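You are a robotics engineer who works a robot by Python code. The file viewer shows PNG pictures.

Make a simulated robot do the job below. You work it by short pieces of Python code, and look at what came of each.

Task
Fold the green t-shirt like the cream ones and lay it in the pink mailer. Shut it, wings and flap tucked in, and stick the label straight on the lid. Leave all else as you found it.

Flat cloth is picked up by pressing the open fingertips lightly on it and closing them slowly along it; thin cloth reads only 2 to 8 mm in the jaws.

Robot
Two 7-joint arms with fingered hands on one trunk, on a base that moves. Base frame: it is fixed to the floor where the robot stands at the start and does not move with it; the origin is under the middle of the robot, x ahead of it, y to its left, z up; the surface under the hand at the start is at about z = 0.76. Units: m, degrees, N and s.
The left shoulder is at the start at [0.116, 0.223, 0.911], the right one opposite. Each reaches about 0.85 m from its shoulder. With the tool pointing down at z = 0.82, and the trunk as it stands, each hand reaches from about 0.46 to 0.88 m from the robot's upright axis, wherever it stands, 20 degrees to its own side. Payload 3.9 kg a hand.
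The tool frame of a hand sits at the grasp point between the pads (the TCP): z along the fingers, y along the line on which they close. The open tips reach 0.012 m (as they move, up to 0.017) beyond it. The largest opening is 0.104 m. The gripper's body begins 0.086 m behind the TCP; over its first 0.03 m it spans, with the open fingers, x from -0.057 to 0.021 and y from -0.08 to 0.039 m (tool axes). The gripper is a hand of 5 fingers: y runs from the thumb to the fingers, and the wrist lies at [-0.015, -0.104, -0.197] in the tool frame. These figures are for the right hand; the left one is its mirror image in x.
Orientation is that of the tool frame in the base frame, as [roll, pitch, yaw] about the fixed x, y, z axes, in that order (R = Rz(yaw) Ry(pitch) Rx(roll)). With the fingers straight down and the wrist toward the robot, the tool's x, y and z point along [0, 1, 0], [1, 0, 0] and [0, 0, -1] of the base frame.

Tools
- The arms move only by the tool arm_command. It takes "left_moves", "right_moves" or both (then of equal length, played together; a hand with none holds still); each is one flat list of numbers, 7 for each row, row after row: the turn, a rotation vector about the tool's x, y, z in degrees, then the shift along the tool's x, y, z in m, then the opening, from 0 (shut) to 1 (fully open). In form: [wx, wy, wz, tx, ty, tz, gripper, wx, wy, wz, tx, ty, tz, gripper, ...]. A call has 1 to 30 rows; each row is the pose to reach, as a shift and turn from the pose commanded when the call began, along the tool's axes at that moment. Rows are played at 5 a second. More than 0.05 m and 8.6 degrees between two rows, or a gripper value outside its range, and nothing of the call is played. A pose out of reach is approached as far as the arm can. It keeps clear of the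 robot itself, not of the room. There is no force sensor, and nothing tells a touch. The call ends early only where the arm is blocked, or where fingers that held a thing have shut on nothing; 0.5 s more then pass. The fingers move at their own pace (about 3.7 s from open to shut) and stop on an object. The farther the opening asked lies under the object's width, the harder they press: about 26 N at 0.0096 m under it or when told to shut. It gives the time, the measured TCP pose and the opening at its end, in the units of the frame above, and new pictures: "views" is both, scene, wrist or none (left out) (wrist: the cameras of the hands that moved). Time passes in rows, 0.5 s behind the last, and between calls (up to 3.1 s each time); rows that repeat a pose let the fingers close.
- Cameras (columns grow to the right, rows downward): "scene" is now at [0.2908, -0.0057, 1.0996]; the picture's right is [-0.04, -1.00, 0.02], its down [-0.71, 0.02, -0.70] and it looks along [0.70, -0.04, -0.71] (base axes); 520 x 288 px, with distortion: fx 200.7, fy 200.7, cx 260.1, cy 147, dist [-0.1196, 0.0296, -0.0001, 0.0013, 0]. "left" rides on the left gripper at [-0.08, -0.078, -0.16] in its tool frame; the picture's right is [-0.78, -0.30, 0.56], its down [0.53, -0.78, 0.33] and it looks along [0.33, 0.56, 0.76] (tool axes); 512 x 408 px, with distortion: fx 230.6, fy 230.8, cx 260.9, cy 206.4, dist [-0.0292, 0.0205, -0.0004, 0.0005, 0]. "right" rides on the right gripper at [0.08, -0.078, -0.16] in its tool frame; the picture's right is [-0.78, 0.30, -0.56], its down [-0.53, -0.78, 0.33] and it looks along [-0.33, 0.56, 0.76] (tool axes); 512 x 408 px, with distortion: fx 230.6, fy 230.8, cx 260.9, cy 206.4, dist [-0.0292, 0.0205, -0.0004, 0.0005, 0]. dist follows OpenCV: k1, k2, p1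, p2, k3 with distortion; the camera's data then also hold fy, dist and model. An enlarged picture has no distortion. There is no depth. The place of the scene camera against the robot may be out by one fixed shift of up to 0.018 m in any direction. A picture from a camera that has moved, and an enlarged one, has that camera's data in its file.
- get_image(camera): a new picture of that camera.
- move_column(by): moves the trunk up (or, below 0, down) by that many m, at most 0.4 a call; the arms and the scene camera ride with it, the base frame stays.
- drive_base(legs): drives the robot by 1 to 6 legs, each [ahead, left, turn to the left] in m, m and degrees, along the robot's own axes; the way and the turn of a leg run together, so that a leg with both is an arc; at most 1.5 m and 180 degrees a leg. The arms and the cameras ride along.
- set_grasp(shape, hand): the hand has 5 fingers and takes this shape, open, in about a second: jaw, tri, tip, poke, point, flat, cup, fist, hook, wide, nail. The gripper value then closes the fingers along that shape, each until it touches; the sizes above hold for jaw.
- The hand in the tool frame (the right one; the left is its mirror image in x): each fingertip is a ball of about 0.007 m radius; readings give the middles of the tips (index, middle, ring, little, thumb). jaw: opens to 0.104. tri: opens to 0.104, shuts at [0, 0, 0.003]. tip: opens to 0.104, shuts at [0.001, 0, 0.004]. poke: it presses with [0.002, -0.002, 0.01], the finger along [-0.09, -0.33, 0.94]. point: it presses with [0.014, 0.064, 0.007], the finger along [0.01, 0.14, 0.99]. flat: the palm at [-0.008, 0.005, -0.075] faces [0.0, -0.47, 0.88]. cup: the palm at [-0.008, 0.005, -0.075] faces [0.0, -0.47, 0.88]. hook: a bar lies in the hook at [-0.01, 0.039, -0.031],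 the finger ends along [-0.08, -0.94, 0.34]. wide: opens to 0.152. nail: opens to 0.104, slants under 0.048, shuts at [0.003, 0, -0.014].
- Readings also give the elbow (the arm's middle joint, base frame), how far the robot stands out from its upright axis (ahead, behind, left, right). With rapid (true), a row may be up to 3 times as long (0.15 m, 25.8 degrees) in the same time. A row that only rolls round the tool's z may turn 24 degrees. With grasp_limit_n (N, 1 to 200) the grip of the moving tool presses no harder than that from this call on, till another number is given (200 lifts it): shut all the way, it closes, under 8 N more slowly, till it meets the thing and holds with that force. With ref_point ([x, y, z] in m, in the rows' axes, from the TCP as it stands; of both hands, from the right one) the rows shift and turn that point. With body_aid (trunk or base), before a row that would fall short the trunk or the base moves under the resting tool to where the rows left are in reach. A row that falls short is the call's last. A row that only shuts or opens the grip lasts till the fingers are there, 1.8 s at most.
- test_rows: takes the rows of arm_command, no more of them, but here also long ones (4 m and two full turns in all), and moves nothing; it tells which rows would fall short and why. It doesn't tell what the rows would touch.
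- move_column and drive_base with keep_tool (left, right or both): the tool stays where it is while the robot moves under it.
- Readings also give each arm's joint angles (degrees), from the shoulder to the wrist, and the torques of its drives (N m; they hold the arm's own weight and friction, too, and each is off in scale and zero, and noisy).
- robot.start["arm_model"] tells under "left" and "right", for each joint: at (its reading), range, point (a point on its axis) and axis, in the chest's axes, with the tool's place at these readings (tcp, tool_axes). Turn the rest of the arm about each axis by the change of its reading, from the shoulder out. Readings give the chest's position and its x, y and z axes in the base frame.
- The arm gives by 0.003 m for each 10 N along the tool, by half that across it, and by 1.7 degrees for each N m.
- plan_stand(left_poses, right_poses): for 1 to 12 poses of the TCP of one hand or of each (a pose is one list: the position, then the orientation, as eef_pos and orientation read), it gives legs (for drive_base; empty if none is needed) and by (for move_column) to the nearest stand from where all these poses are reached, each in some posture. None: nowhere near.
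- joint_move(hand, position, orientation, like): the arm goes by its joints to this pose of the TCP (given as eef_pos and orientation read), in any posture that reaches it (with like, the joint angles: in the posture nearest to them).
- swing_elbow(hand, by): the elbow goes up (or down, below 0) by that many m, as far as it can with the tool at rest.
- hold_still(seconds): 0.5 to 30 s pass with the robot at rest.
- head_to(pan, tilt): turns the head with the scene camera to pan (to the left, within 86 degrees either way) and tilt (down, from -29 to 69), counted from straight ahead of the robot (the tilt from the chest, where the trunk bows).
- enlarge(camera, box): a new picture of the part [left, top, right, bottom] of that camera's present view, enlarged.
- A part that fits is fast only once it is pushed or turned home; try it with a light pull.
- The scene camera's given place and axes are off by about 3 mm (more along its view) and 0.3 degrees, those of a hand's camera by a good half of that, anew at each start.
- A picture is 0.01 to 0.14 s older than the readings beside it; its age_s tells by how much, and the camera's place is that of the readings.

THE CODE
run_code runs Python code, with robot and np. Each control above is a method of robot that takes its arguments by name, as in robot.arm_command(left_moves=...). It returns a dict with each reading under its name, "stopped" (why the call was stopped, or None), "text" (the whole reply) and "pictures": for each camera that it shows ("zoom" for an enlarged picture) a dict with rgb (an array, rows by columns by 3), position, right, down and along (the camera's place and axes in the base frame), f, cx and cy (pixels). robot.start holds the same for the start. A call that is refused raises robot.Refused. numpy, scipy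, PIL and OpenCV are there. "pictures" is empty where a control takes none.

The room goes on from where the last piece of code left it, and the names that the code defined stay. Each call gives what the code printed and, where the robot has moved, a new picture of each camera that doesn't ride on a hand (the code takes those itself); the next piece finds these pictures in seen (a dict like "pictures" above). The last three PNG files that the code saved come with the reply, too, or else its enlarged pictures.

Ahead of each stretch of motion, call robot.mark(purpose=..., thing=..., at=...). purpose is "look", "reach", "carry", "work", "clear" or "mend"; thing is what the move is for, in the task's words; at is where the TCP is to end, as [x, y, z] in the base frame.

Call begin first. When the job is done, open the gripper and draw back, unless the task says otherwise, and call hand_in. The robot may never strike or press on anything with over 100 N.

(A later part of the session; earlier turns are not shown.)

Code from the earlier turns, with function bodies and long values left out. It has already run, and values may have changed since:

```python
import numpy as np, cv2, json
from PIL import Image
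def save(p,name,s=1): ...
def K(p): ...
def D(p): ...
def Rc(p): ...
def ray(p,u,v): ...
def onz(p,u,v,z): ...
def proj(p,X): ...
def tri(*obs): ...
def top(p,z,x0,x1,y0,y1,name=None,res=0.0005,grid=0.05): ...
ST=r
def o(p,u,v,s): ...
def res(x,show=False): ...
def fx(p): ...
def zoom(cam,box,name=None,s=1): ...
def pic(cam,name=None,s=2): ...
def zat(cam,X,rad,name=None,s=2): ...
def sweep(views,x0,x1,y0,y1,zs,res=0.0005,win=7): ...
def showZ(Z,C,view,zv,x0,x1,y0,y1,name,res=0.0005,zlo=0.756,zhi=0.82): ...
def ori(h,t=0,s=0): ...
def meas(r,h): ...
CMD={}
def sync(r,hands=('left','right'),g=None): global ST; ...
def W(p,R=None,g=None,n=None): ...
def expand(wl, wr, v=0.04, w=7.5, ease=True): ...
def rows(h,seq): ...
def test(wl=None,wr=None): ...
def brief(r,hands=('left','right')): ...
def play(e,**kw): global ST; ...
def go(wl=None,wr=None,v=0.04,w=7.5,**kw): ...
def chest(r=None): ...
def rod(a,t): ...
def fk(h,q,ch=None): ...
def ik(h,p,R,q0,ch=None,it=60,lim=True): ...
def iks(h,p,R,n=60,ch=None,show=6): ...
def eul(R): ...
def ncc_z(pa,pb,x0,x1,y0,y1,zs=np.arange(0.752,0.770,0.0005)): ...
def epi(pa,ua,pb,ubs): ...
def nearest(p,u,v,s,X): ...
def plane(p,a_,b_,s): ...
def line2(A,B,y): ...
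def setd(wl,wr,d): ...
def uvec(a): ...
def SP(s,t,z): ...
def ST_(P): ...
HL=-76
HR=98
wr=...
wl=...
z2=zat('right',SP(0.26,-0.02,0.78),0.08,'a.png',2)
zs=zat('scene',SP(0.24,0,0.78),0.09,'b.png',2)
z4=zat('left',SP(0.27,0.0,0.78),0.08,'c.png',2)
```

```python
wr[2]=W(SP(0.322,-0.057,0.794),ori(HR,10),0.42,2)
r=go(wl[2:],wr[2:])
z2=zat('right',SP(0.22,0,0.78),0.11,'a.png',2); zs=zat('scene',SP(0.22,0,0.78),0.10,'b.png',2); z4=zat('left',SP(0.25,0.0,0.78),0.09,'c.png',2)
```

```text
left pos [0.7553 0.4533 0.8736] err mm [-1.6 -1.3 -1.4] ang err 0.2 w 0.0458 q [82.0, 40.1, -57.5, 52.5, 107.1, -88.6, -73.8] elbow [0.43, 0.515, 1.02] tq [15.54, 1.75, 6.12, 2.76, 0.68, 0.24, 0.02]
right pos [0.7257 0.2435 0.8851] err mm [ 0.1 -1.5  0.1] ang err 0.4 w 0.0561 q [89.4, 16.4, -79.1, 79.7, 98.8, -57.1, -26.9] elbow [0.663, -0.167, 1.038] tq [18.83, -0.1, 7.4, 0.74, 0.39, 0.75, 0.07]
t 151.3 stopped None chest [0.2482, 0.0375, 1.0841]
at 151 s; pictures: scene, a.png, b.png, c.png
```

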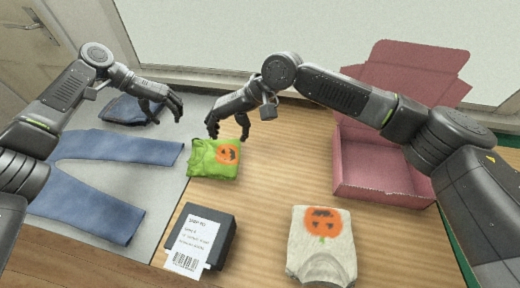

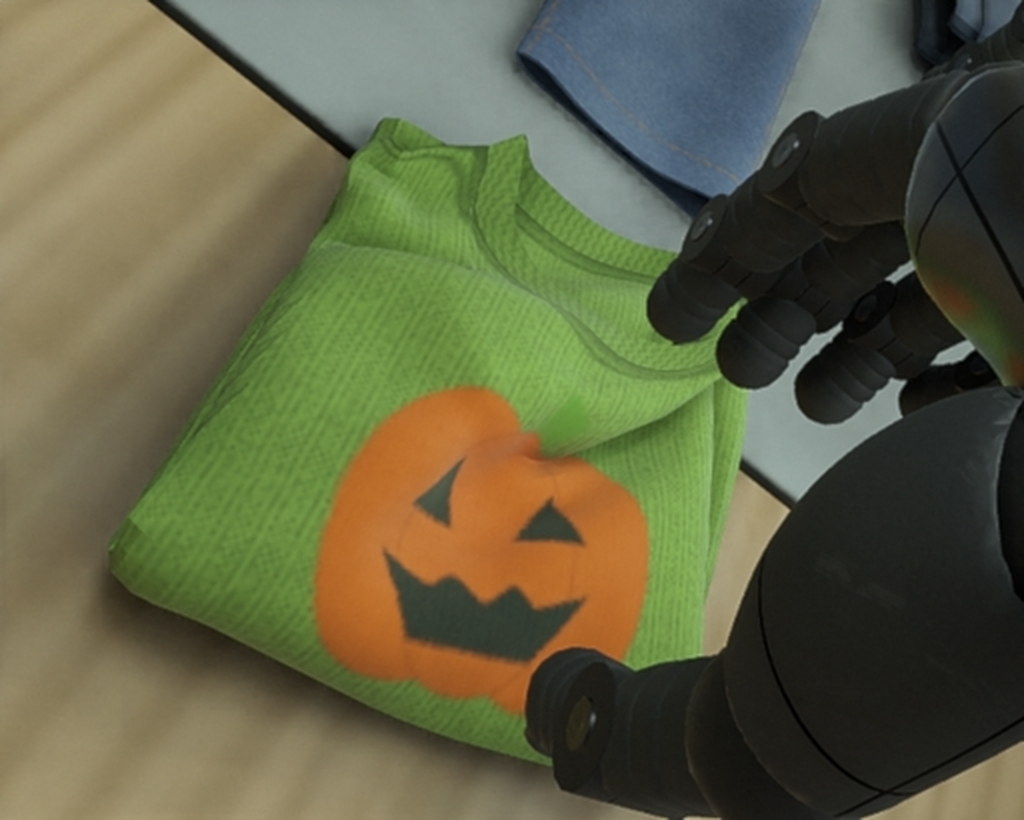

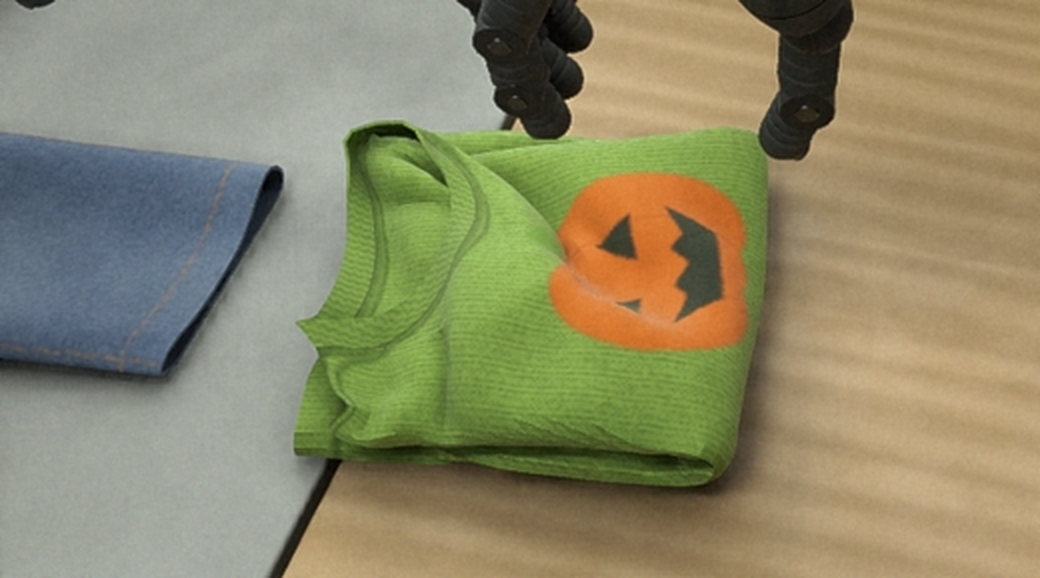

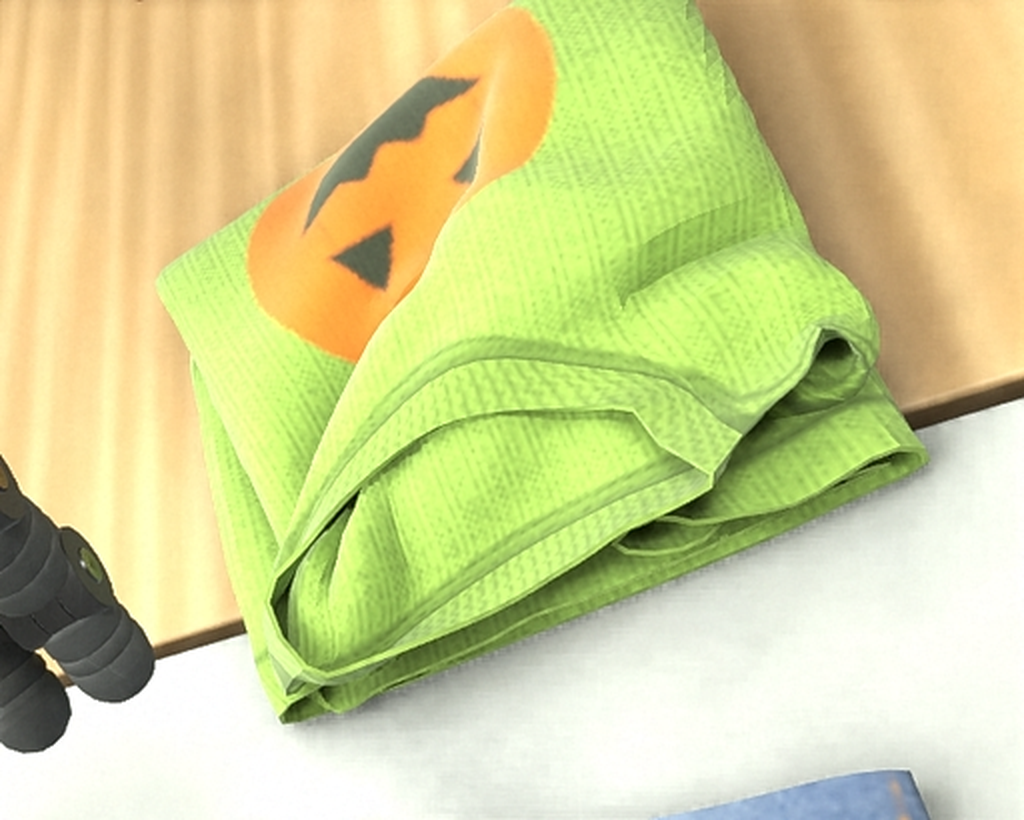

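```python
pts={'neck near':(o(z2,525,135,2),o(zs,297,323,2),o(z4,713,483,2)),
'neck far':(o(zs,346,138,2),o(z4,290,692,2)),
'hem near':(o(z2,387,120,2),o(zs,294,445,2),o(z4,927,455,2)),
'fold near':(o(z2,110,552,2),o(zs,718,474,2)),
'fold far':(o(zs,762,135,2),o(z4,157,280,2)),
'eye far':(o(z2,552,523,2),o(zs,620,240,2),o(z4,370,260,2)),
'collar front':(o(z2,580,345,2),o(zs,450,275,2),o(z4,500,340,2)),
'sh near':(o(z2,397,152,2),o(zs,352,405,2),o(z4,823,328,2))}
for k,v in pts.items():
    P,e=tri(*v); print(k,P,e,ST_(P))
s0=pic('scene')
zb=zat('scene',(0.80,-0.18,0.86),0.2,'a.png',2)
top(zs,0.778,0.62,0.86,0.18,0.44,'b.png',res=0.0003)
zc=zat('scene',(0.545,-0.03,0.80),0.12)
top(zc,0.797,0.42,0.66,-0.16,0.10,'c.png',res=0.0003)
```

```text
neck near [0.6805 0.374  0.7925] [0.0005, 0.0006, 0.0006] [ 0.2952 -0.0301]
neck far [0.7671 0.3972 0.7923] [0.0022, 0.0022] [0.3017 0.0592]
hem near [0.6474 0.3658 0.7676] [0.0004, 0.0009, 0.0012] [ 0.2933 -0.0642]
fold near [0.6661 0.2176 0.7788] [0.0003, 0.0003] [ 0.1442 -0.0736]
fold far [0.8152 0.2494 0.7783] [0.0004, 0.0004] [0.1476 0.0788]
eye far [0.7468 0.2815 0.7856] [0.0002, 0.0005, 0.0006] [0.1919 0.0176]
collar front [0.7185 0.3278 0.793 ] [0.0089, 0.0065, 0.0041] [ 0.2427 -0.0014]
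sh near [0.6568 0.3435 0.7862] [0.0005, 0.001, 0.0006] [ 0.2696 -0.0591]
at 151 s; pictures: a.png, b.png, c.png
```

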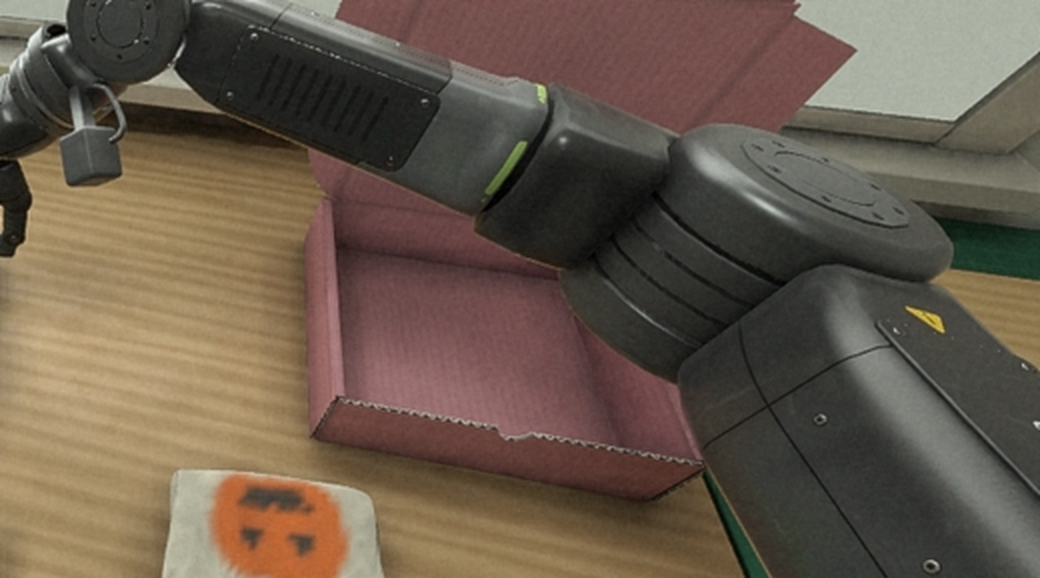

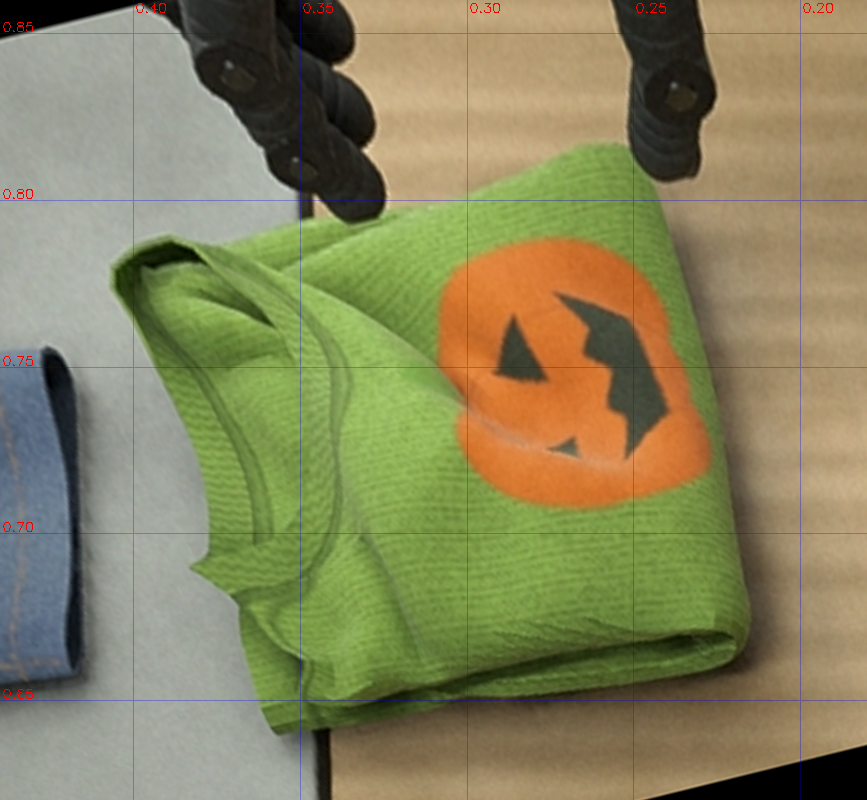

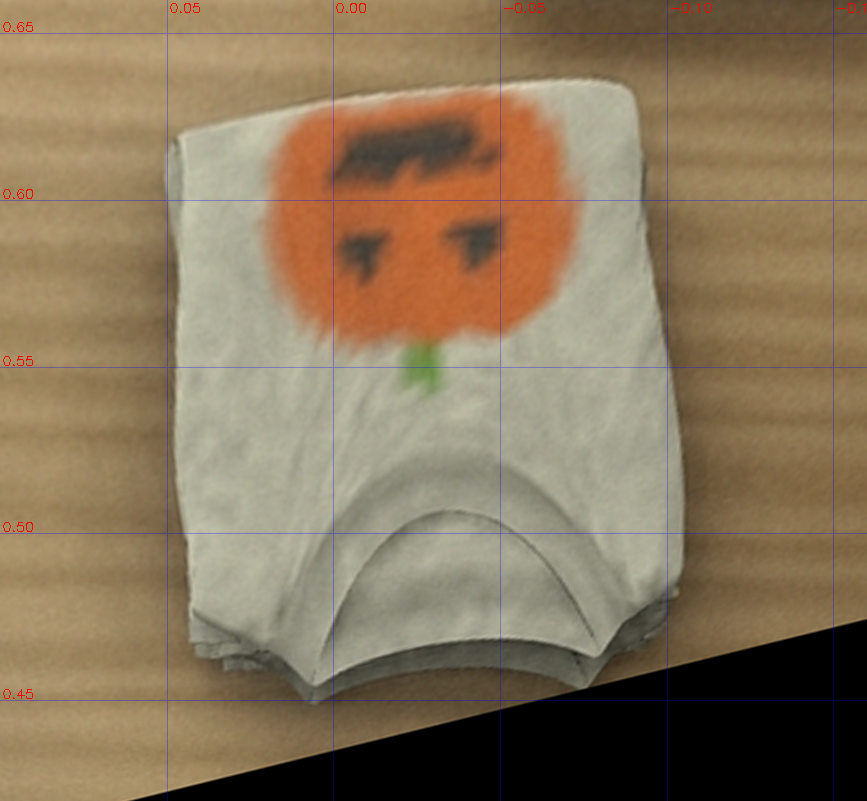

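```python
def tips2(T,F,t,h):
    T=np.array(T);F=np.array(F);d=F-T;L=np.linalg.norm(d); a=np.degrees(np.arctan2(d[1],d[0]))+np.degrees(np.arcsin(0.002/L)); m=(T+F)/2
    m=m-0.003*np.array([np.sin(np.radians(a)),-np.cos(np.radians(a))])
    return SP(m[0],t,m[1]),ori(h,a),max(0,(L-0.014)/0.104),a
G=[tips2((0.129,0.7685),(0.193,0.783),-0.002,101),tips2((0.155,0.7685),(0.188,0.781),-0.002,101),tips2((0.167,0.769),(0.183,0.778),-0.002,101)]
for g in G: print(g[0],g[2],g[3])
wr=[W(G[0][0]+[0,0,0.03],G[0][1],G[0][2])]+[W(*g[:3]) for g in G]+[W((0.74,0.24,0.86),ori(100,30),0),W((0.77,0.12,1.0),ori(96,15),0),W((0.80,-0.11,1.0),ori(92,10),0),W((0.80,-0.12,0.92),ori(92,10),0),W((0.803,-0.21,0.86),ori(92,5),0),W((0.805,-0.24,0.79),ori(92,-8),0)]
test(None,wr)
q=np.array(ST['right_joint angles'],float)
for w in wr:
    q,e=ik('right',w[0],w[1],q); P=fk('right',q)[2]; print(np.round(w[0],3),np.round(q),round(e,4),'elbow',np.round(P[3],2),'wrist',np.round(P[5],2))
```

```text
[0.7334 0.2467 0.7787] 0.4963656129041678 14.512072521600764
[0.7315 0.2566 0.7775] 0.20469326901142118 23.995135809195446
[0.731  0.2595 0.7759] 0.04189961298736357 35.612368510551775
every row is in reach
right fingertips at the last pose, as now bent (base frame): [[0.8, -0.206, 0.78], [0.817, -0.205, 0.78], [0.834, -0.204, 0.784], [0.848, -0.2, 0.796], [0.808, -0.277, 0.791]]
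[0.733 0.247 0.809] [ 77.  17. -76.  74. 103. -50. -45.] 0.0 elbow [ 0.65 -0.17  0.97] wrist [0.78 0.1  0.97]
[0.733 0.247 0.779] [ 74.  16. -77.  72. 103. -48. -48.] 0.0 elbow [ 0.64 -0.17  0.96] wrist [0.78 0.1  0.94]
[0.732 0.257 0.777] [ 68.  17. -71.  71. 109. -46. -58.] 0.0001 elbow [ 0.63 -0.18  0.93] wrist [0.78 0.09 0.92]
[0.731 0.26  0.776] [ 60.  16. -62.  68. 118. -46. -74.] 0.0 elbow [ 0.61 -0.18  0.89] wrist [0.78 0.07 0.88]
[0.74 0.24 0.86] [ 72.  22. -67.  78. 113. -46. -55.] 0.0 elbow [ 0.64 -0.21  0.95] wrist [0.79 0.06 0.98]
[0.77 0.12 1.  ] [ 94.  36. -68.  85. 114. -65. -36.] 0.0 elbow [ 0.65 -0.27  1.07] wrist [ 0.8  -0.03  1.16]
[ 0.8  -0.11  1.  ] [ 92.  60. -63.  83. 122. -82. -52.] 0.0 elbow [ 0.58 -0.39  1.07] wrist [ 0.82 -0.25  1.18]
[ 0.8  -0.12  0.92] [ 82.  63. -65.  85. 122. -75. -60.] 0.0001 elbow [ 0.56 -0.41  1.04] wrist [ 0.82 -0.26  1.1 ]
[ 0.803 -0.21   0.86 ] [ 76.  69. -67.  79. 122. -78. -73.] 0.0 elbow [ 0.54 -0.43  1.04] wrist [ 0.82 -0.33  1.05]
[ 0.805 -0.24   0.79 ] [ 74.  67. -72.  79. 110. -75. -72.] 0.0 elbow [ 0.54 -0.42  1.03] wrist [ 0.82 -0.32  1.  ]
at 151 s; pictures: scene
```

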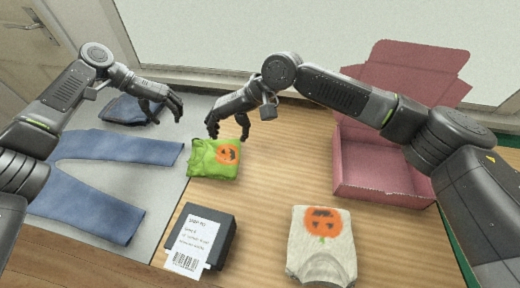

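```python
G=[tips2((0.129,0.7688),(0.193,0.783),-0.002,101),tips2((0.155,0.7688),(0.188,0.7795),-0.002,101),tips2((0.167,0.7695),(0.1835,0.7755),-0.002,101)]
for g in G: print(g[0],g[2],g[3])
robot.mark(purpose='reach',thing='folded green t-shirt',at=list(G[0][0]))
r=go(None,[W(G[0][0]+[0,-0.003,0.025],G[0][1],G[0][2],3),W(*G[0][:3],2),W(*G[1][:3],6),W(*G[2][:3],4),W(None,None,0,3)])
robot.mark(purpose='carry',thing='folded green t-shirt',at=[0.805,-0.24,0.79])
r=go(None,[W(G[2][0]+[0.002,-0.008,0.045],ori(101,26),0,3)])
z2=zat('right',CMD['right'][0]+[0,0.03,-0.02],0.09,'a.png',2); zs=zat('scene',SP(0.21,0,0.80),0.10,'b.png',2); z4=zat('left',SP(0.22,0.0,0.79),0.10,'c.png',2)
```

```text
[0.7334 0.2467 0.7788] 0.4957344994421608 14.258104058948222
[0.7315 0.2567 0.7769] 0.1989553210535534 21.269899733267007
[0.7308 0.2602 0.7752] 0.03420240255845601 26.52411716389608
right pos [0.7314 0.2591 0.7755] err mm [ 0.6 -1.1  0.3] ang err 0.3 w 0.0039 q [66.4, 16.5, -69.5, 70.5, 110.4, -45.0, -61.7] elbow [0.624, -0.178, 0.922] tq [16.71, -0.09, 5.39, 3.24, 0.43, 0.41, 0.11]
t 155.7 stopped None chest [0.2477, 0.0376, 1.0848]
right pos [0.7332 0.2509 0.82  ] err mm [ 0.4 -1.3 -0.2] ang err 0.5 w 0.0035 q [70.0, 19.1, -68.7, 75.5, 109.3, -46.7, -55.2] elbow [0.634, -0.191, 0.941] tq [17.99, -0.24, 6.96, 2.67, 0.75, 0.69, 0.07]
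t 156.8 stopped None chest [0.2478, 0.0376, 1.0848]
at 158 s; pictures: scene, a.png, b.png, c.png
```

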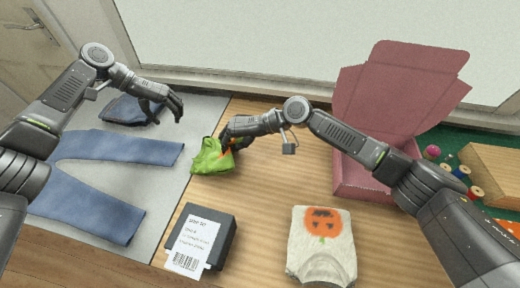

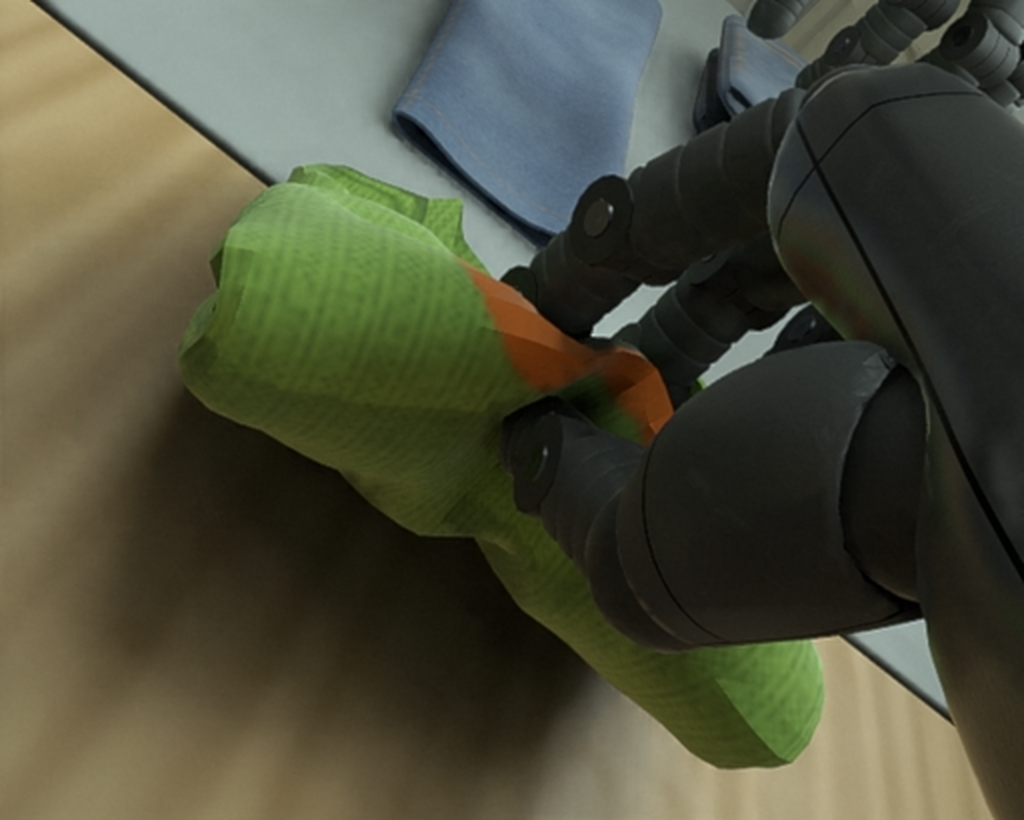

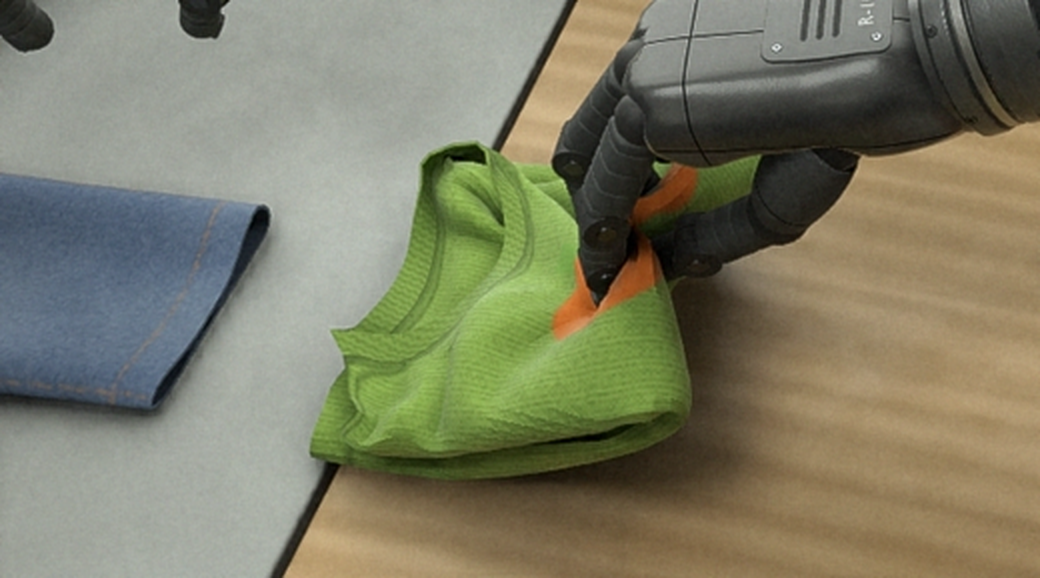

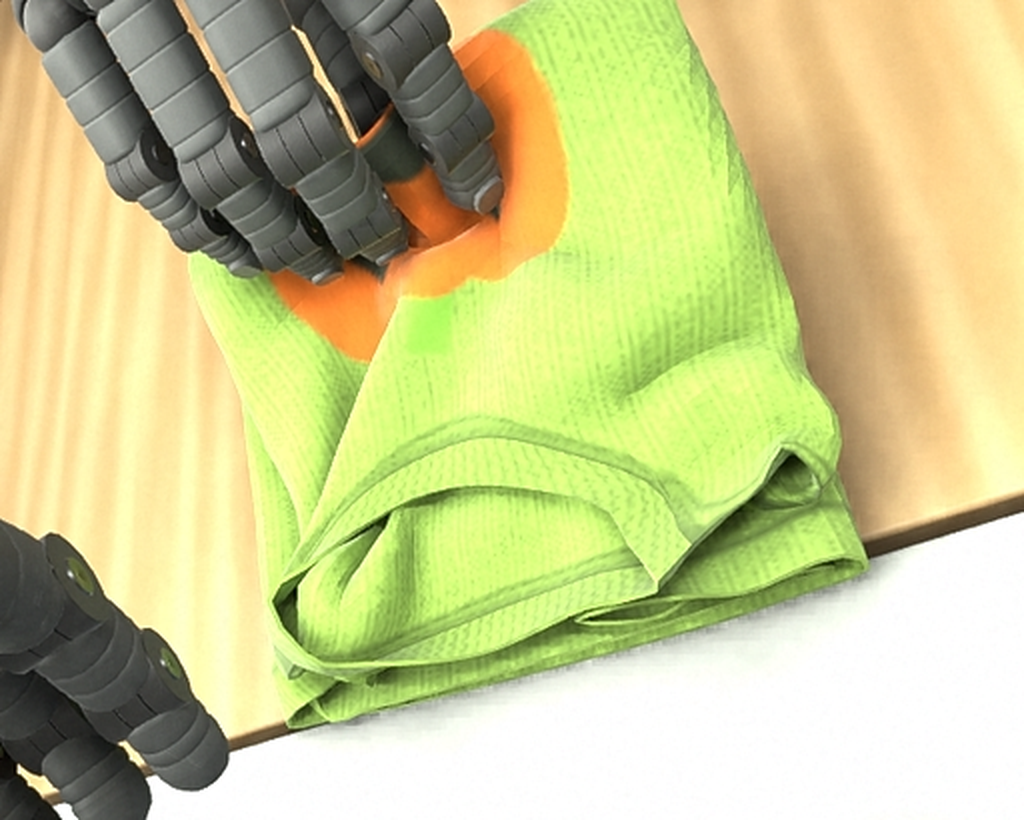

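```python
wr=[W((0.737,0.238,0.865),ori(101,27),0,2),W((0.744,0.21,0.915),ori(100,28),0,2),W((0.755,0.16,0.96),ori(98,28),0,2),W((0.77,0.09,0.99),ori(96,28),0,2),W((0.785,0.0,1.002),ori(94,28),0,3),W((0.795,-0.08,1.002),ori(93,28),0,3),W((0.798,-0.125,0.998),ori(92,28),0,2),W((0.799,-0.137,0.995),ori(92,28),0,1)]
r=go(None,wr)
z2=pic('right','a.png',2); zs=zat('scene',(0.80,-0.15,0.88),0.16,'b.png',2); z4=zat('left',(0.80,-0.12,0.88),0.16,'c.png',2)
```

```text
right pos [ 0.8003 -0.1379  0.9937] err mm [ 1.3 -0.9 -1.3] ang err 0.2 w 0.0035 q [73.7, 65.2, -48.0, 80.5, 135.8, -79.3, -64.4] elbow [0.547, -0.42, 1.031] tq [12.98, 4.86, 7.03, 1.37, 0.99, 0.7, 0.15]
t 163.0 stopped None chest [0.2479, 0.0357, 1.0844]
at 164 s; pictures: scene, a.png, b.png, c.png
```

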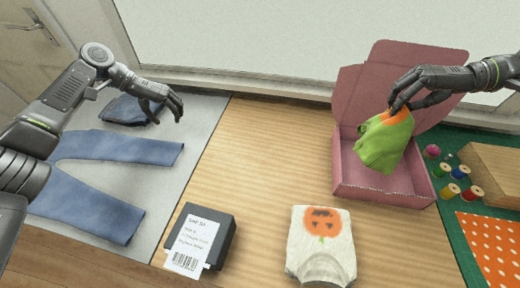

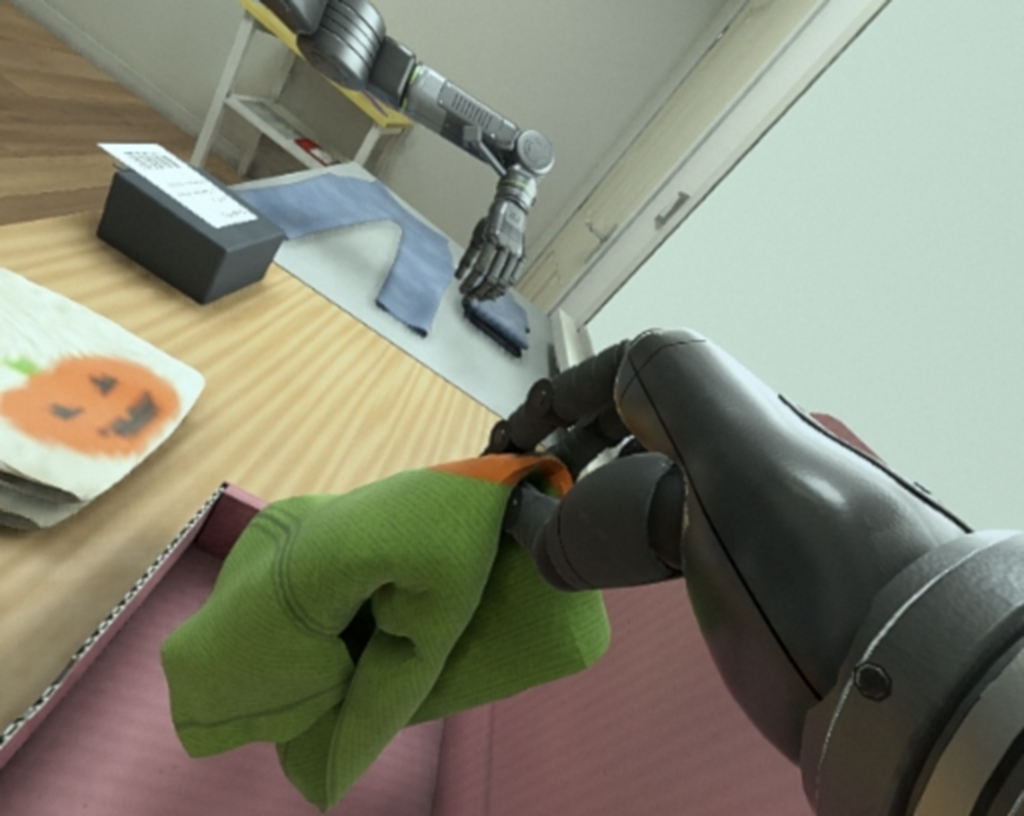

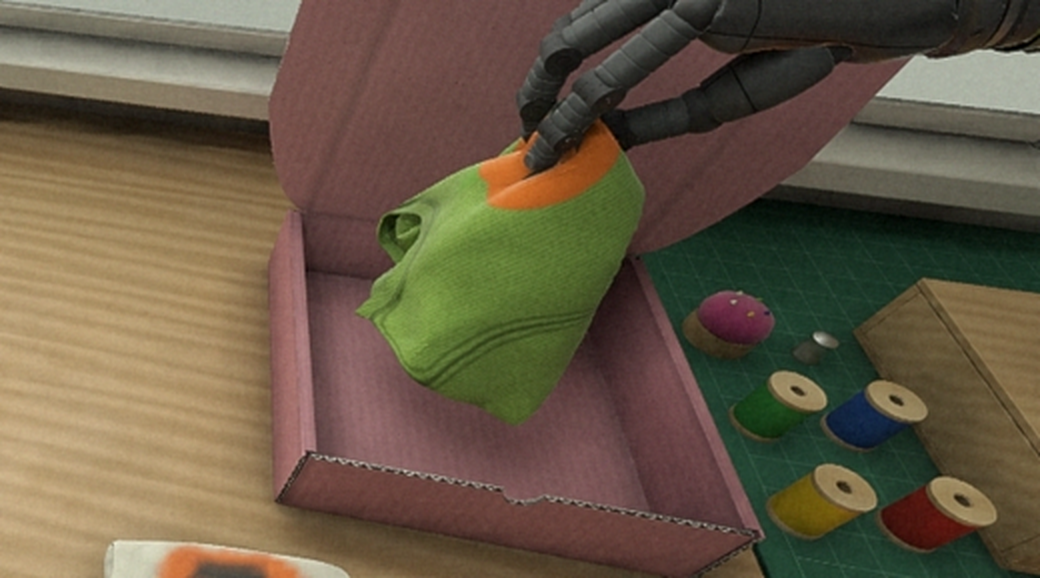

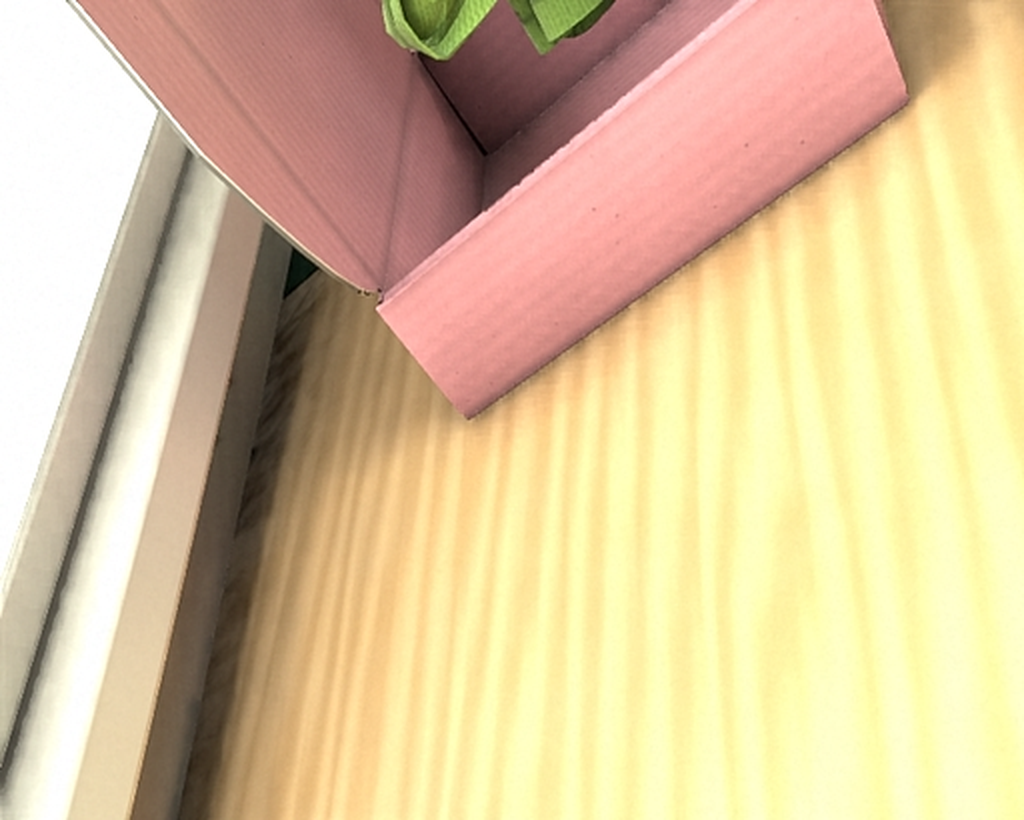

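```python
zs=zat('scene',(0.80,-0.12,0.92),0.085,'a.png',2)
z2=zoom('right',[60,200,330,408],'b.png',2)
Ll=pic('left'); z4=zoom('left',[200,0,400,110],'c.png',2)
print(proj(Ll,np.array([0.8,-0.12,0.9])))
```

```text
[[246.2738 -27.4945]]
at 165 s; pictures: a.png, b.png, c.png
```

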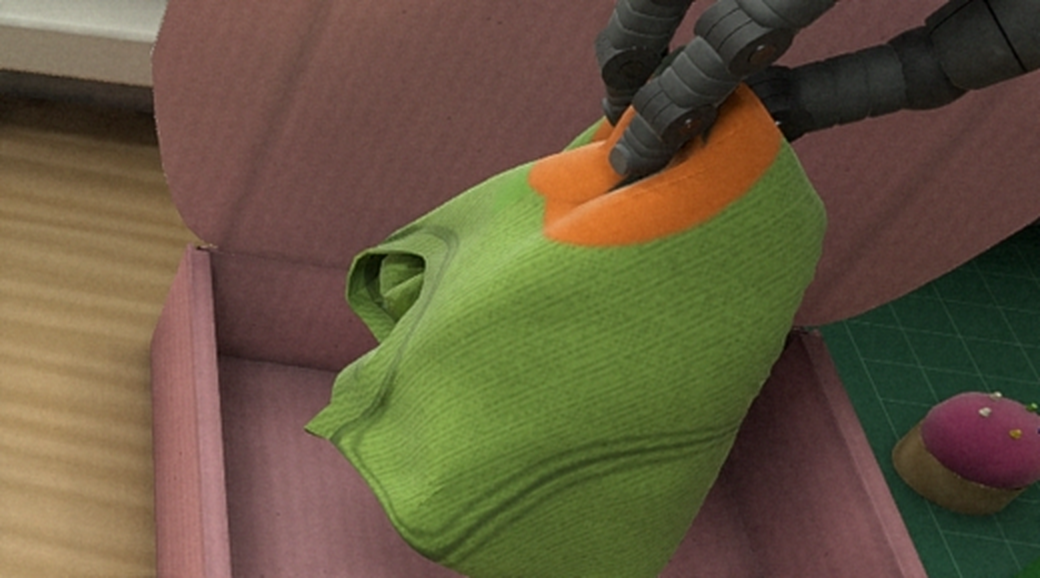

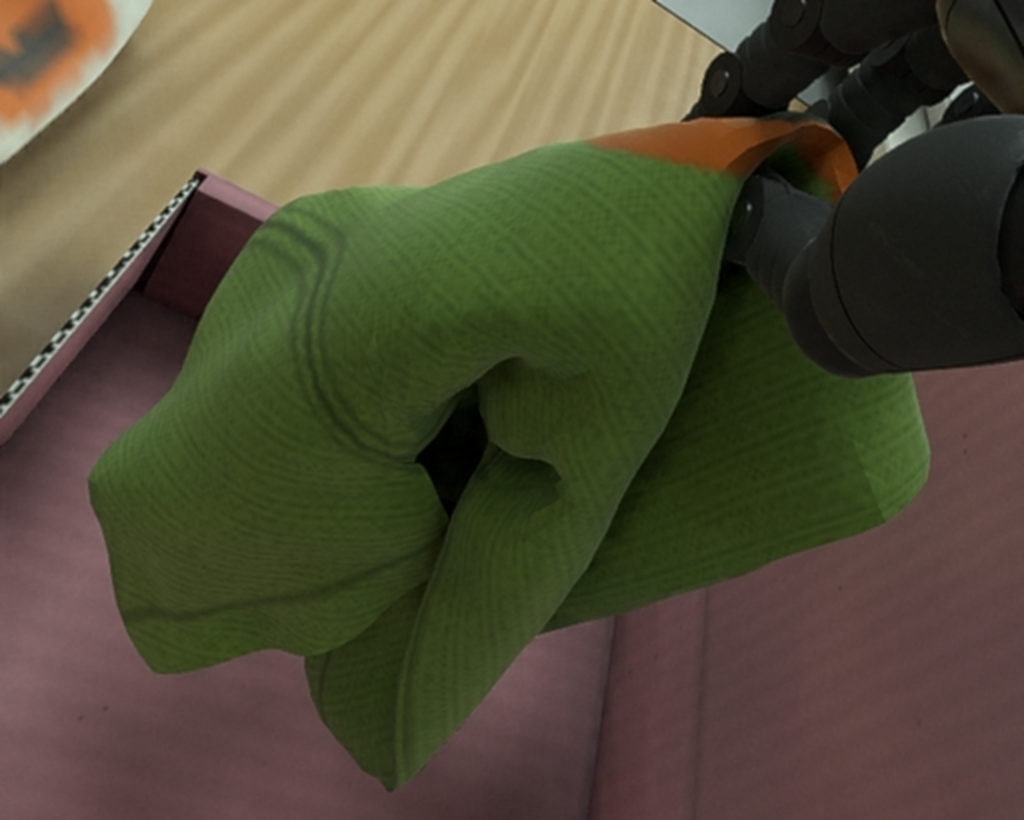

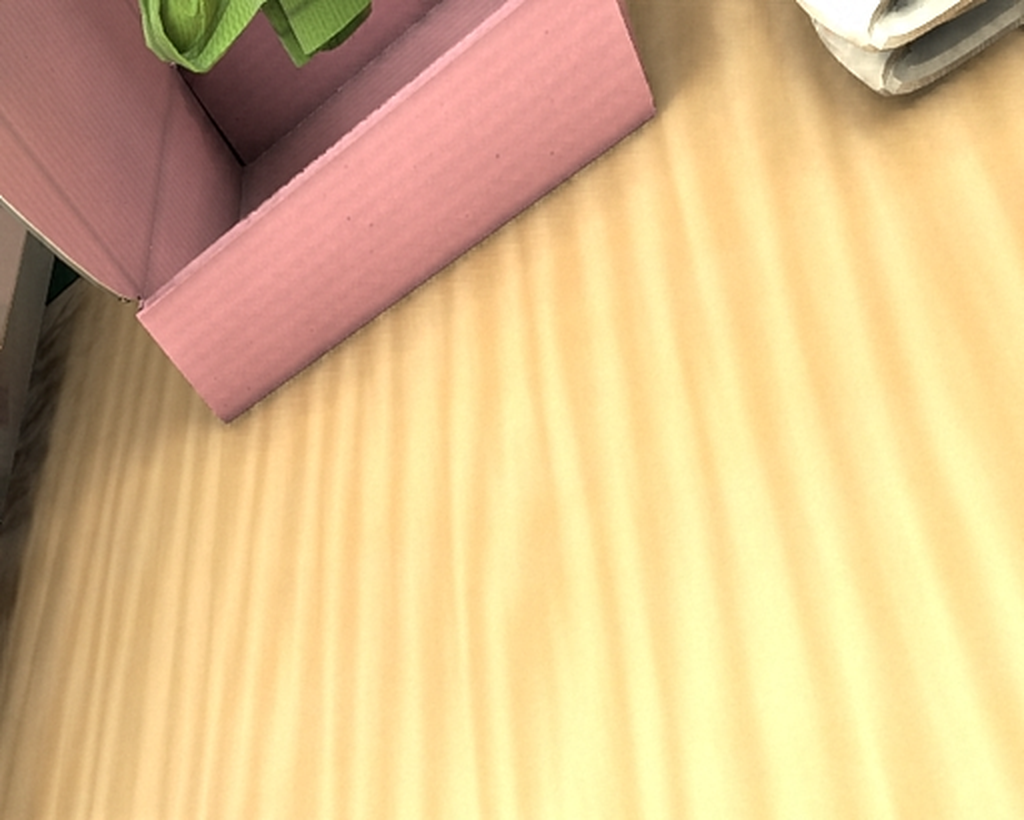

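```python
zs=zat('scene',(0.79,-0.125,0.895),0.11,'a.png',2)
print(zs['position'],z2['position'])
```

```text
[0.3971 0.0768 1.2637] [ 0.7251 -0.2848  1.0976]
at 165 s; pictures: a.png
```

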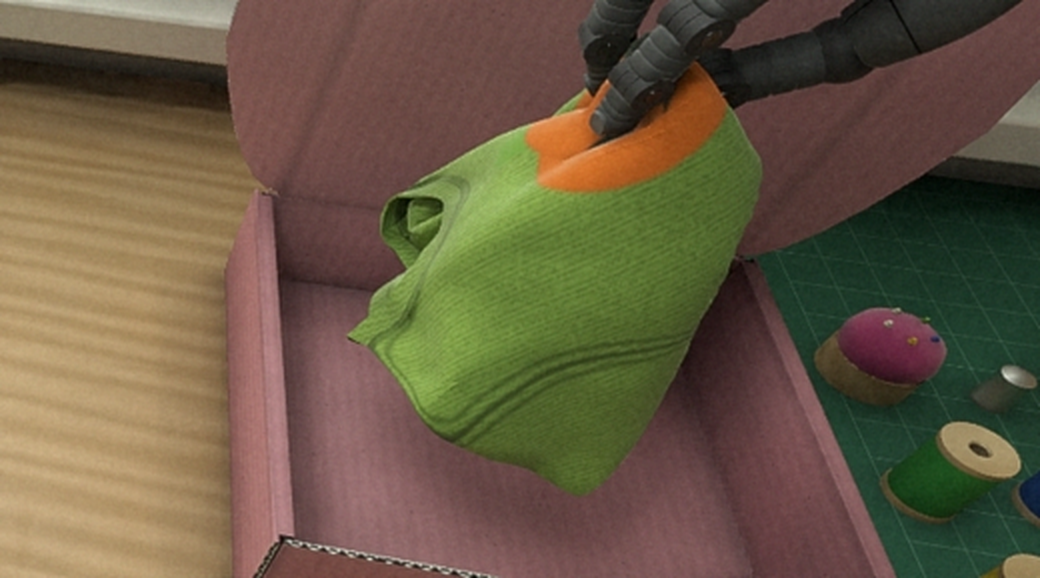

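```python
def epiline(pa,ua,pb,name,sa=2,sb=2,d=(0.08,0.45)):
    im=np.array(Image.fromarray(pb['rgb']).resize((pb['rgb'].shape[1]*sb,pb['rgb'].shape[0]*sb),Image.BICUBIC))
    for k,u in enumerate(ua):
        O,D=ray(*o(pa,*u,sa))
        for dd in np.arange(d[0],d[1],0.01):
            X=O+D*dd; uv=(proj(pb,X)[0]+.5)*sb-.5
            cv2.circle(im,(int(uv[0]),int(uv[1])),2,[(255,0,0),(0,0,255),(255,255,0),(0,255,255),(255,0,255),(255,255,255),(0,0,0)][k%7],-1)
            if abs(dd*100%5)<0.01 or abs(dd*100%5-5)<0.01: cv2.putText(im,'%d:%.2f'%(k,dd),(int(uv[0])+3,int(uv[1])),0,0.4,(255,255,255),1)
    Image.fromarray(im).save(name)
us=[(90,480),(160,672),(395,788),(305,657),(420,462),(925,470),(280,215)]
epiline(z2,us,zs,'a.png',d=(0.15,0.32))
print('sleeve corner',tri(o(z2,90,480,2),o(zs,580,494,2)))
print('shoulder seam top',tri(o(z2,262,237,2),o(zs,453,440,2)))
print('box FL',tri(o(z2,200,172,2),o(zs,283,538,2)))
print('far neck',tri(o(z4,195,70,2),o(zs,385,235,2)))
```

```text
sleeve corner (array([ 0.7212, -0.1703,  0.8556]), [0.0004, 0.0004])
shoulder seam top (array([ 0.7196, -0.1113,  0.8777]), [0.0004, 0.0004])
box FL (array([ 0.69  , -0.0595,  0.8274]), [0.0001, 0.0001])
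far neck (array([ 0.8465, -0.0978,  0.868 ]), [0.0004, 0.0004])
at 165 s; pictures: a.png
```

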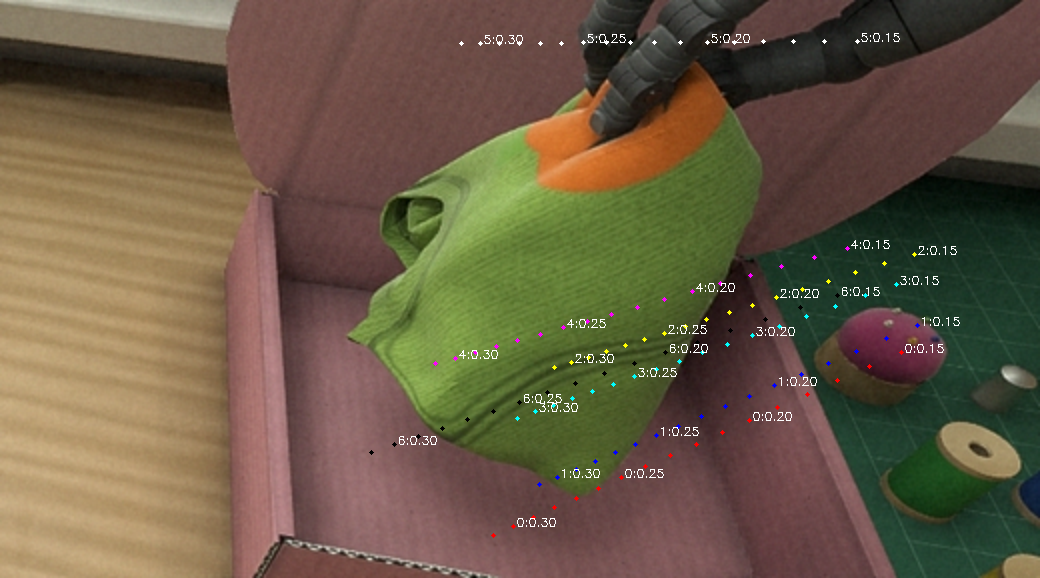

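```python
T=CMD['right'][0]
for nm,p,u in (('hem near',z2,(395,788)),('hem flap corner',z2,(305,657)),('sleeve low corner',z2,(160,672)),('underarm',z2,(420,462)),('fold far',z2,(925,470)),('fold near',z2,(600,400)),('L hem far',z4,(300,65)),('L 2',z4,(370,10))):
    O,D=ray(*o(p,*u,2)); ds=np.arange(0.16,0.30,0.02) if p is z2 else np.arange(0.58,0.74,0.025)
    print(nm); 
    for d in ds: X=O+D*d; print('   %.2f'%d,np.round(X,3),'dist to TCP %.3f'%np.linalg.norm(X-T))
print(epi((z2,2),(420,462),(zs,2),[(640,330),(690,340),(700,320)]))
print('near neck',onz(*o(zs,348,337,2),0.875),onz(*o(zs,348,337,2),0.865))
```

```text
hem near
   0.16 [ 0.777 -0.237  0.954] dist to TCP 0.111
   0.18 [ 0.783 -0.232  0.936] dist to TCP 0.113
   0.20 [ 0.79  -0.226  0.918] dist to TCP 0.118
   0.22 [ 0.796 -0.22   0.9  ] dist to TCP 0.126
   0.24 [ 0.803 -0.214  0.882] dist to TCP 0.137
   0.26 [ 0.809 -0.208  0.864] dist to TCP 0.149
   0.28 [ 0.816 -0.202  0.846] dist to TCP 0.164
Traceback (most recent call last):
  File "code96", line 3, in <module>
    O,D=ray(*o(p,*u,2)); ds=np.arange(0.16,0.30,0.02) if p is z2 else np.arange(0.58,0.74,0.025)
        ~~~^^^^^^^^^^^^
  File "code2", line 10, in ray
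    q=cv2.undistortPointsIter(np.array([[[u,v]]],float),K(p),D(p),None,None,(cv2.TERM_CRITERIA_COUNT|cv2.TERM_CRITERIA_EPS,100,1e-9))[0,0]
                                                             ~^^^
TypeError: 'numpy.ndarray' object is not callable
at 165 s; pictures: none, as the robot has not moved
```

```python
def D(p): 
    d=p.get('dist',None)
    return np.zeros(5) if d is None else np.array(d,float)
Tc=CMD['right'][0]
for nm,p,u in (('hem flap corner',z2,(305,657)),('sleeve low corner',z2,(160,672)),('underarm',z2,(420,462)),('fold far',z2,(925,470)),('fold near',z2,(600,400)),('L hem far',z4,(300,65)),('L 2',z4,(370,10))):
    o_,d_=ray(*o(p,*u,2)); ds=np.arange(0.16,0.30,0.02) if p is z2 else np.arange(0.60,0.76,0.025)
    print(nm); 
    for d in ds: X=o_+d_*d; print('   %.2f'%d,np.round(X,3),'dist to TCP %.3f'%np.linalg.norm(X-Tc))
print(epi((z2,2),(420,462),(zs,2),[(640,330),(690,340),(700,320)]))
print('near neck',onz(*o(zs,348,337,2),0.875),onz(*o(zs,348,337,2),0.865))
print(tri(o(z2,395,788,2),o(z4,370,10,2)))
```

```text
hem flap corner
   0.16 [ 0.759 -0.227  0.952] dist to TCP 0.107
   0.18 [ 0.763 -0.22   0.934] dist to TCP 0.108
   0.20 [ 0.768 -0.212  0.916] dist to TCP 0.113
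   0.22 [ 0.772 -0.205  0.898] dist to TCP 0.122
   0.24 [ 0.776 -0.198  0.88 ] dist to TCP 0.132
   0.26 [ 0.78  -0.191  0.862] dist to TCP 0.145
   0.28 [ 0.785 -0.183  0.844] dist to TCP 0.159
sleeve low corner
   0.16 [ 0.744 -0.232  0.948] dist to TCP 0.119
   0.18 [ 0.746 -0.225  0.929] dist to TCP 0.122
   0.20 [ 0.748 -0.218  0.91 ] dist to TCP 0.128
   0.22 [ 0.75  -0.212  0.892] dist to TCP 0.136
   0.24 [ 0.753 -0.205  0.873] dist to TCP 0.147
   0.26 [ 0.755 -0.198  0.854] dist to TCP 0.160
   0.28 [ 0.757 -0.192  0.835] dist to TCP 0.174
underarm
   0.16 [ 0.761 -0.203  0.965] dist to TCP 0.082
   0.18 [ 0.765 -0.193  0.948] dist to TCP 0.080
   0.20 [ 0.77  -0.183  0.931] dist to TCP 0.084
   0.22 [ 0.774 -0.173  0.915] dist to TCP 0.091
   0.24 [ 0.779 -0.162  0.898] dist to TCP 0.102
   0.26 [ 0.783 -0.152  0.882] dist to TCP 0.115
   0.28 [ 0.788 -0.142  0.865] dist to TCP 0.131
fold far
   0.16 [ 0.827 -0.198  1.01 ] dist to TCP 0.069
   0.18 [ 0.84  -0.187  0.999] dist to TCP 0.065
   0.20 [ 0.853 -0.177  0.988] dist to TCP 0.067
   0.22 [ 0.865 -0.166  0.977] dist to TCP 0.075
   0.24 [ 0.878 -0.155  0.966] dist to TCP 0.086
   0.26 [ 0.891 -0.144  0.955] dist to TCP 0.100
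   0.28 [ 0.904 -0.133  0.944] dist to TCP 0.116
fold near
   0.16 [ 0.781 -0.191  0.981] dist to TCP 0.059
   0.18 [ 0.788 -0.179  0.966] dist to TCP 0.052
   0.20 [ 0.795 -0.168  0.952] dist to TCP 0.053
   0.22 [ 0.802 -0.156  0.937] dist to TCP 0.061
   0.24 [ 0.809 -0.144  0.922] dist to TCP 0.074
   0.26 [ 0.816 -0.132  0.908] dist to TCP 0.089
   0.28 [ 0.823 -0.121  0.893] dist to TCP 0.106
L hem far
   0.60 [ 0.796 -0.047  0.859] dist to TCP 0.163
   0.62 [ 0.802 -0.071  0.852] dist to TCP 0.157
   0.65 [ 0.808 -0.094  0.845] dist to TCP 0.156
   0.68 [ 0.814 -0.117  0.838] dist to TCP 0.159
   0.70 [ 0.82  -0.14   0.831] dist to TCP 0.165
   0.73 [ 0.826 -0.164  0.824] dist to TCP 0.175
   0.75 [ 0.832 -0.187  0.817] dist to TCP 0.187
L 2
   0.60 [ 0.766 -0.054  0.856] dist to TCP 0.165
   0.62 [ 0.77  -0.077  0.849] dist to TCP 0.160
   0.65 [ 0.775 -0.1    0.842] dist to TCP 0.159
   0.68 [ 0.78  -0.124  0.835] dist to TCP 0.162
   0.70 [ 0.785 -0.147  0.828] dist to TCP 0.168
   0.73 [ 0.79  -0.171  0.821] dist to TCP 0.178
   0.75 [ 0.795 -0.194  0.813] dist to TCP 0.190
(array([ 0.7713, -0.1733,  0.9108]), [0.0045, 0.0045])
near neck [ 0.7682 -0.0742  0.875 ] [ 0.7777 -0.0781  0.865 ]
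(array([ 0.8093, -0.1959,  0.8181]), [0.0153, 0.0153])
at 165 s; pictures: none, as the robot has not moved
```

```python
wr=[W((0.785,-0.11,1.013),ori(93,24,2),0,2),W((0.768,-0.04,1.018),ori(94,17,12),0,2),W((0.765,0.03,1.005),ori(96,7,23),0,3),W((0.768,0.06,0.985),ori(97,-3,28),0,2)]
q=np.array(ST['right_joint angles'],float)
for w in wr+[W((0.765,0.08,0.92),ori(98,-18,20),0),W((0.75,0.16,0.86),ori(98,-20,8),0),W((0.745,0.20,0.79),ori(98,-15,0),0)]:
    q,e=ik('right',w[0],w[1],q); P=fk('right',q)[2]; print(np.round(w[0],3),np.round(q),round(e,4),'elbow',np.round(P[3],2),'wrist',np.round(P[5],2))
test(None,wr)
```

```text
[ 0.785 -0.11   1.013] [ 79.  62. -50.  84. 132. -81. -56.] 0.0 elbow [ 0.56 -0.41  1.04] wrist [ 0.82 -0.28  1.15]
[ 0.768 -0.04   1.018] [ 87.  50. -56.  81. 127. -86. -43.] 0.0 elbow [ 0.61 -0.35  1.05] wrist [ 0.83 -0.19  1.17]
[0.765 0.03  1.005] [ 93.  34. -63.  68. 124. -94. -35.] 0.0 elbow [ 0.65 -0.27  1.06] wrist [ 0.87 -0.08  1.17]
[0.768 0.06  0.985] [ 96.  24. -69.  57. 120. -99. -32.] 0.0001 elbow [ 0.66 -0.21  1.08] wrist [ 0.88 -0.02  1.16]
[0.765 0.08  0.92 ] [ 96.  20. -77.  62. 108. -95. -30.] 0.0001 elbow [ 0.67 -0.19  1.07] wrist [0.85 0.05 1.12]
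[0.75 0.16 0.86] [ 93.  11. -83.  66.  98. -83. -27.] 0.0 elbow [ 0.66 -0.14  1.06] wrist [0.8  0.13 1.08]
[0.745 0.2   0.79 ] [ 87.  10. -86.  69.  89. -69. -27.] 0.0 elbow [ 0.66 -0.13  1.02] wrist [0.77 0.15 1.01]
every row is in reach
right fingertips at the last pose, as now bent (base frame): [[0.754, 0.067, 0.986], [0.776, 0.067, 0.976], [0.793, 0.064, 0.971], [0.811, 0.069, 0.975], [0.767, 0.06, 0.986]]
at 165 s; pictures: scene
```

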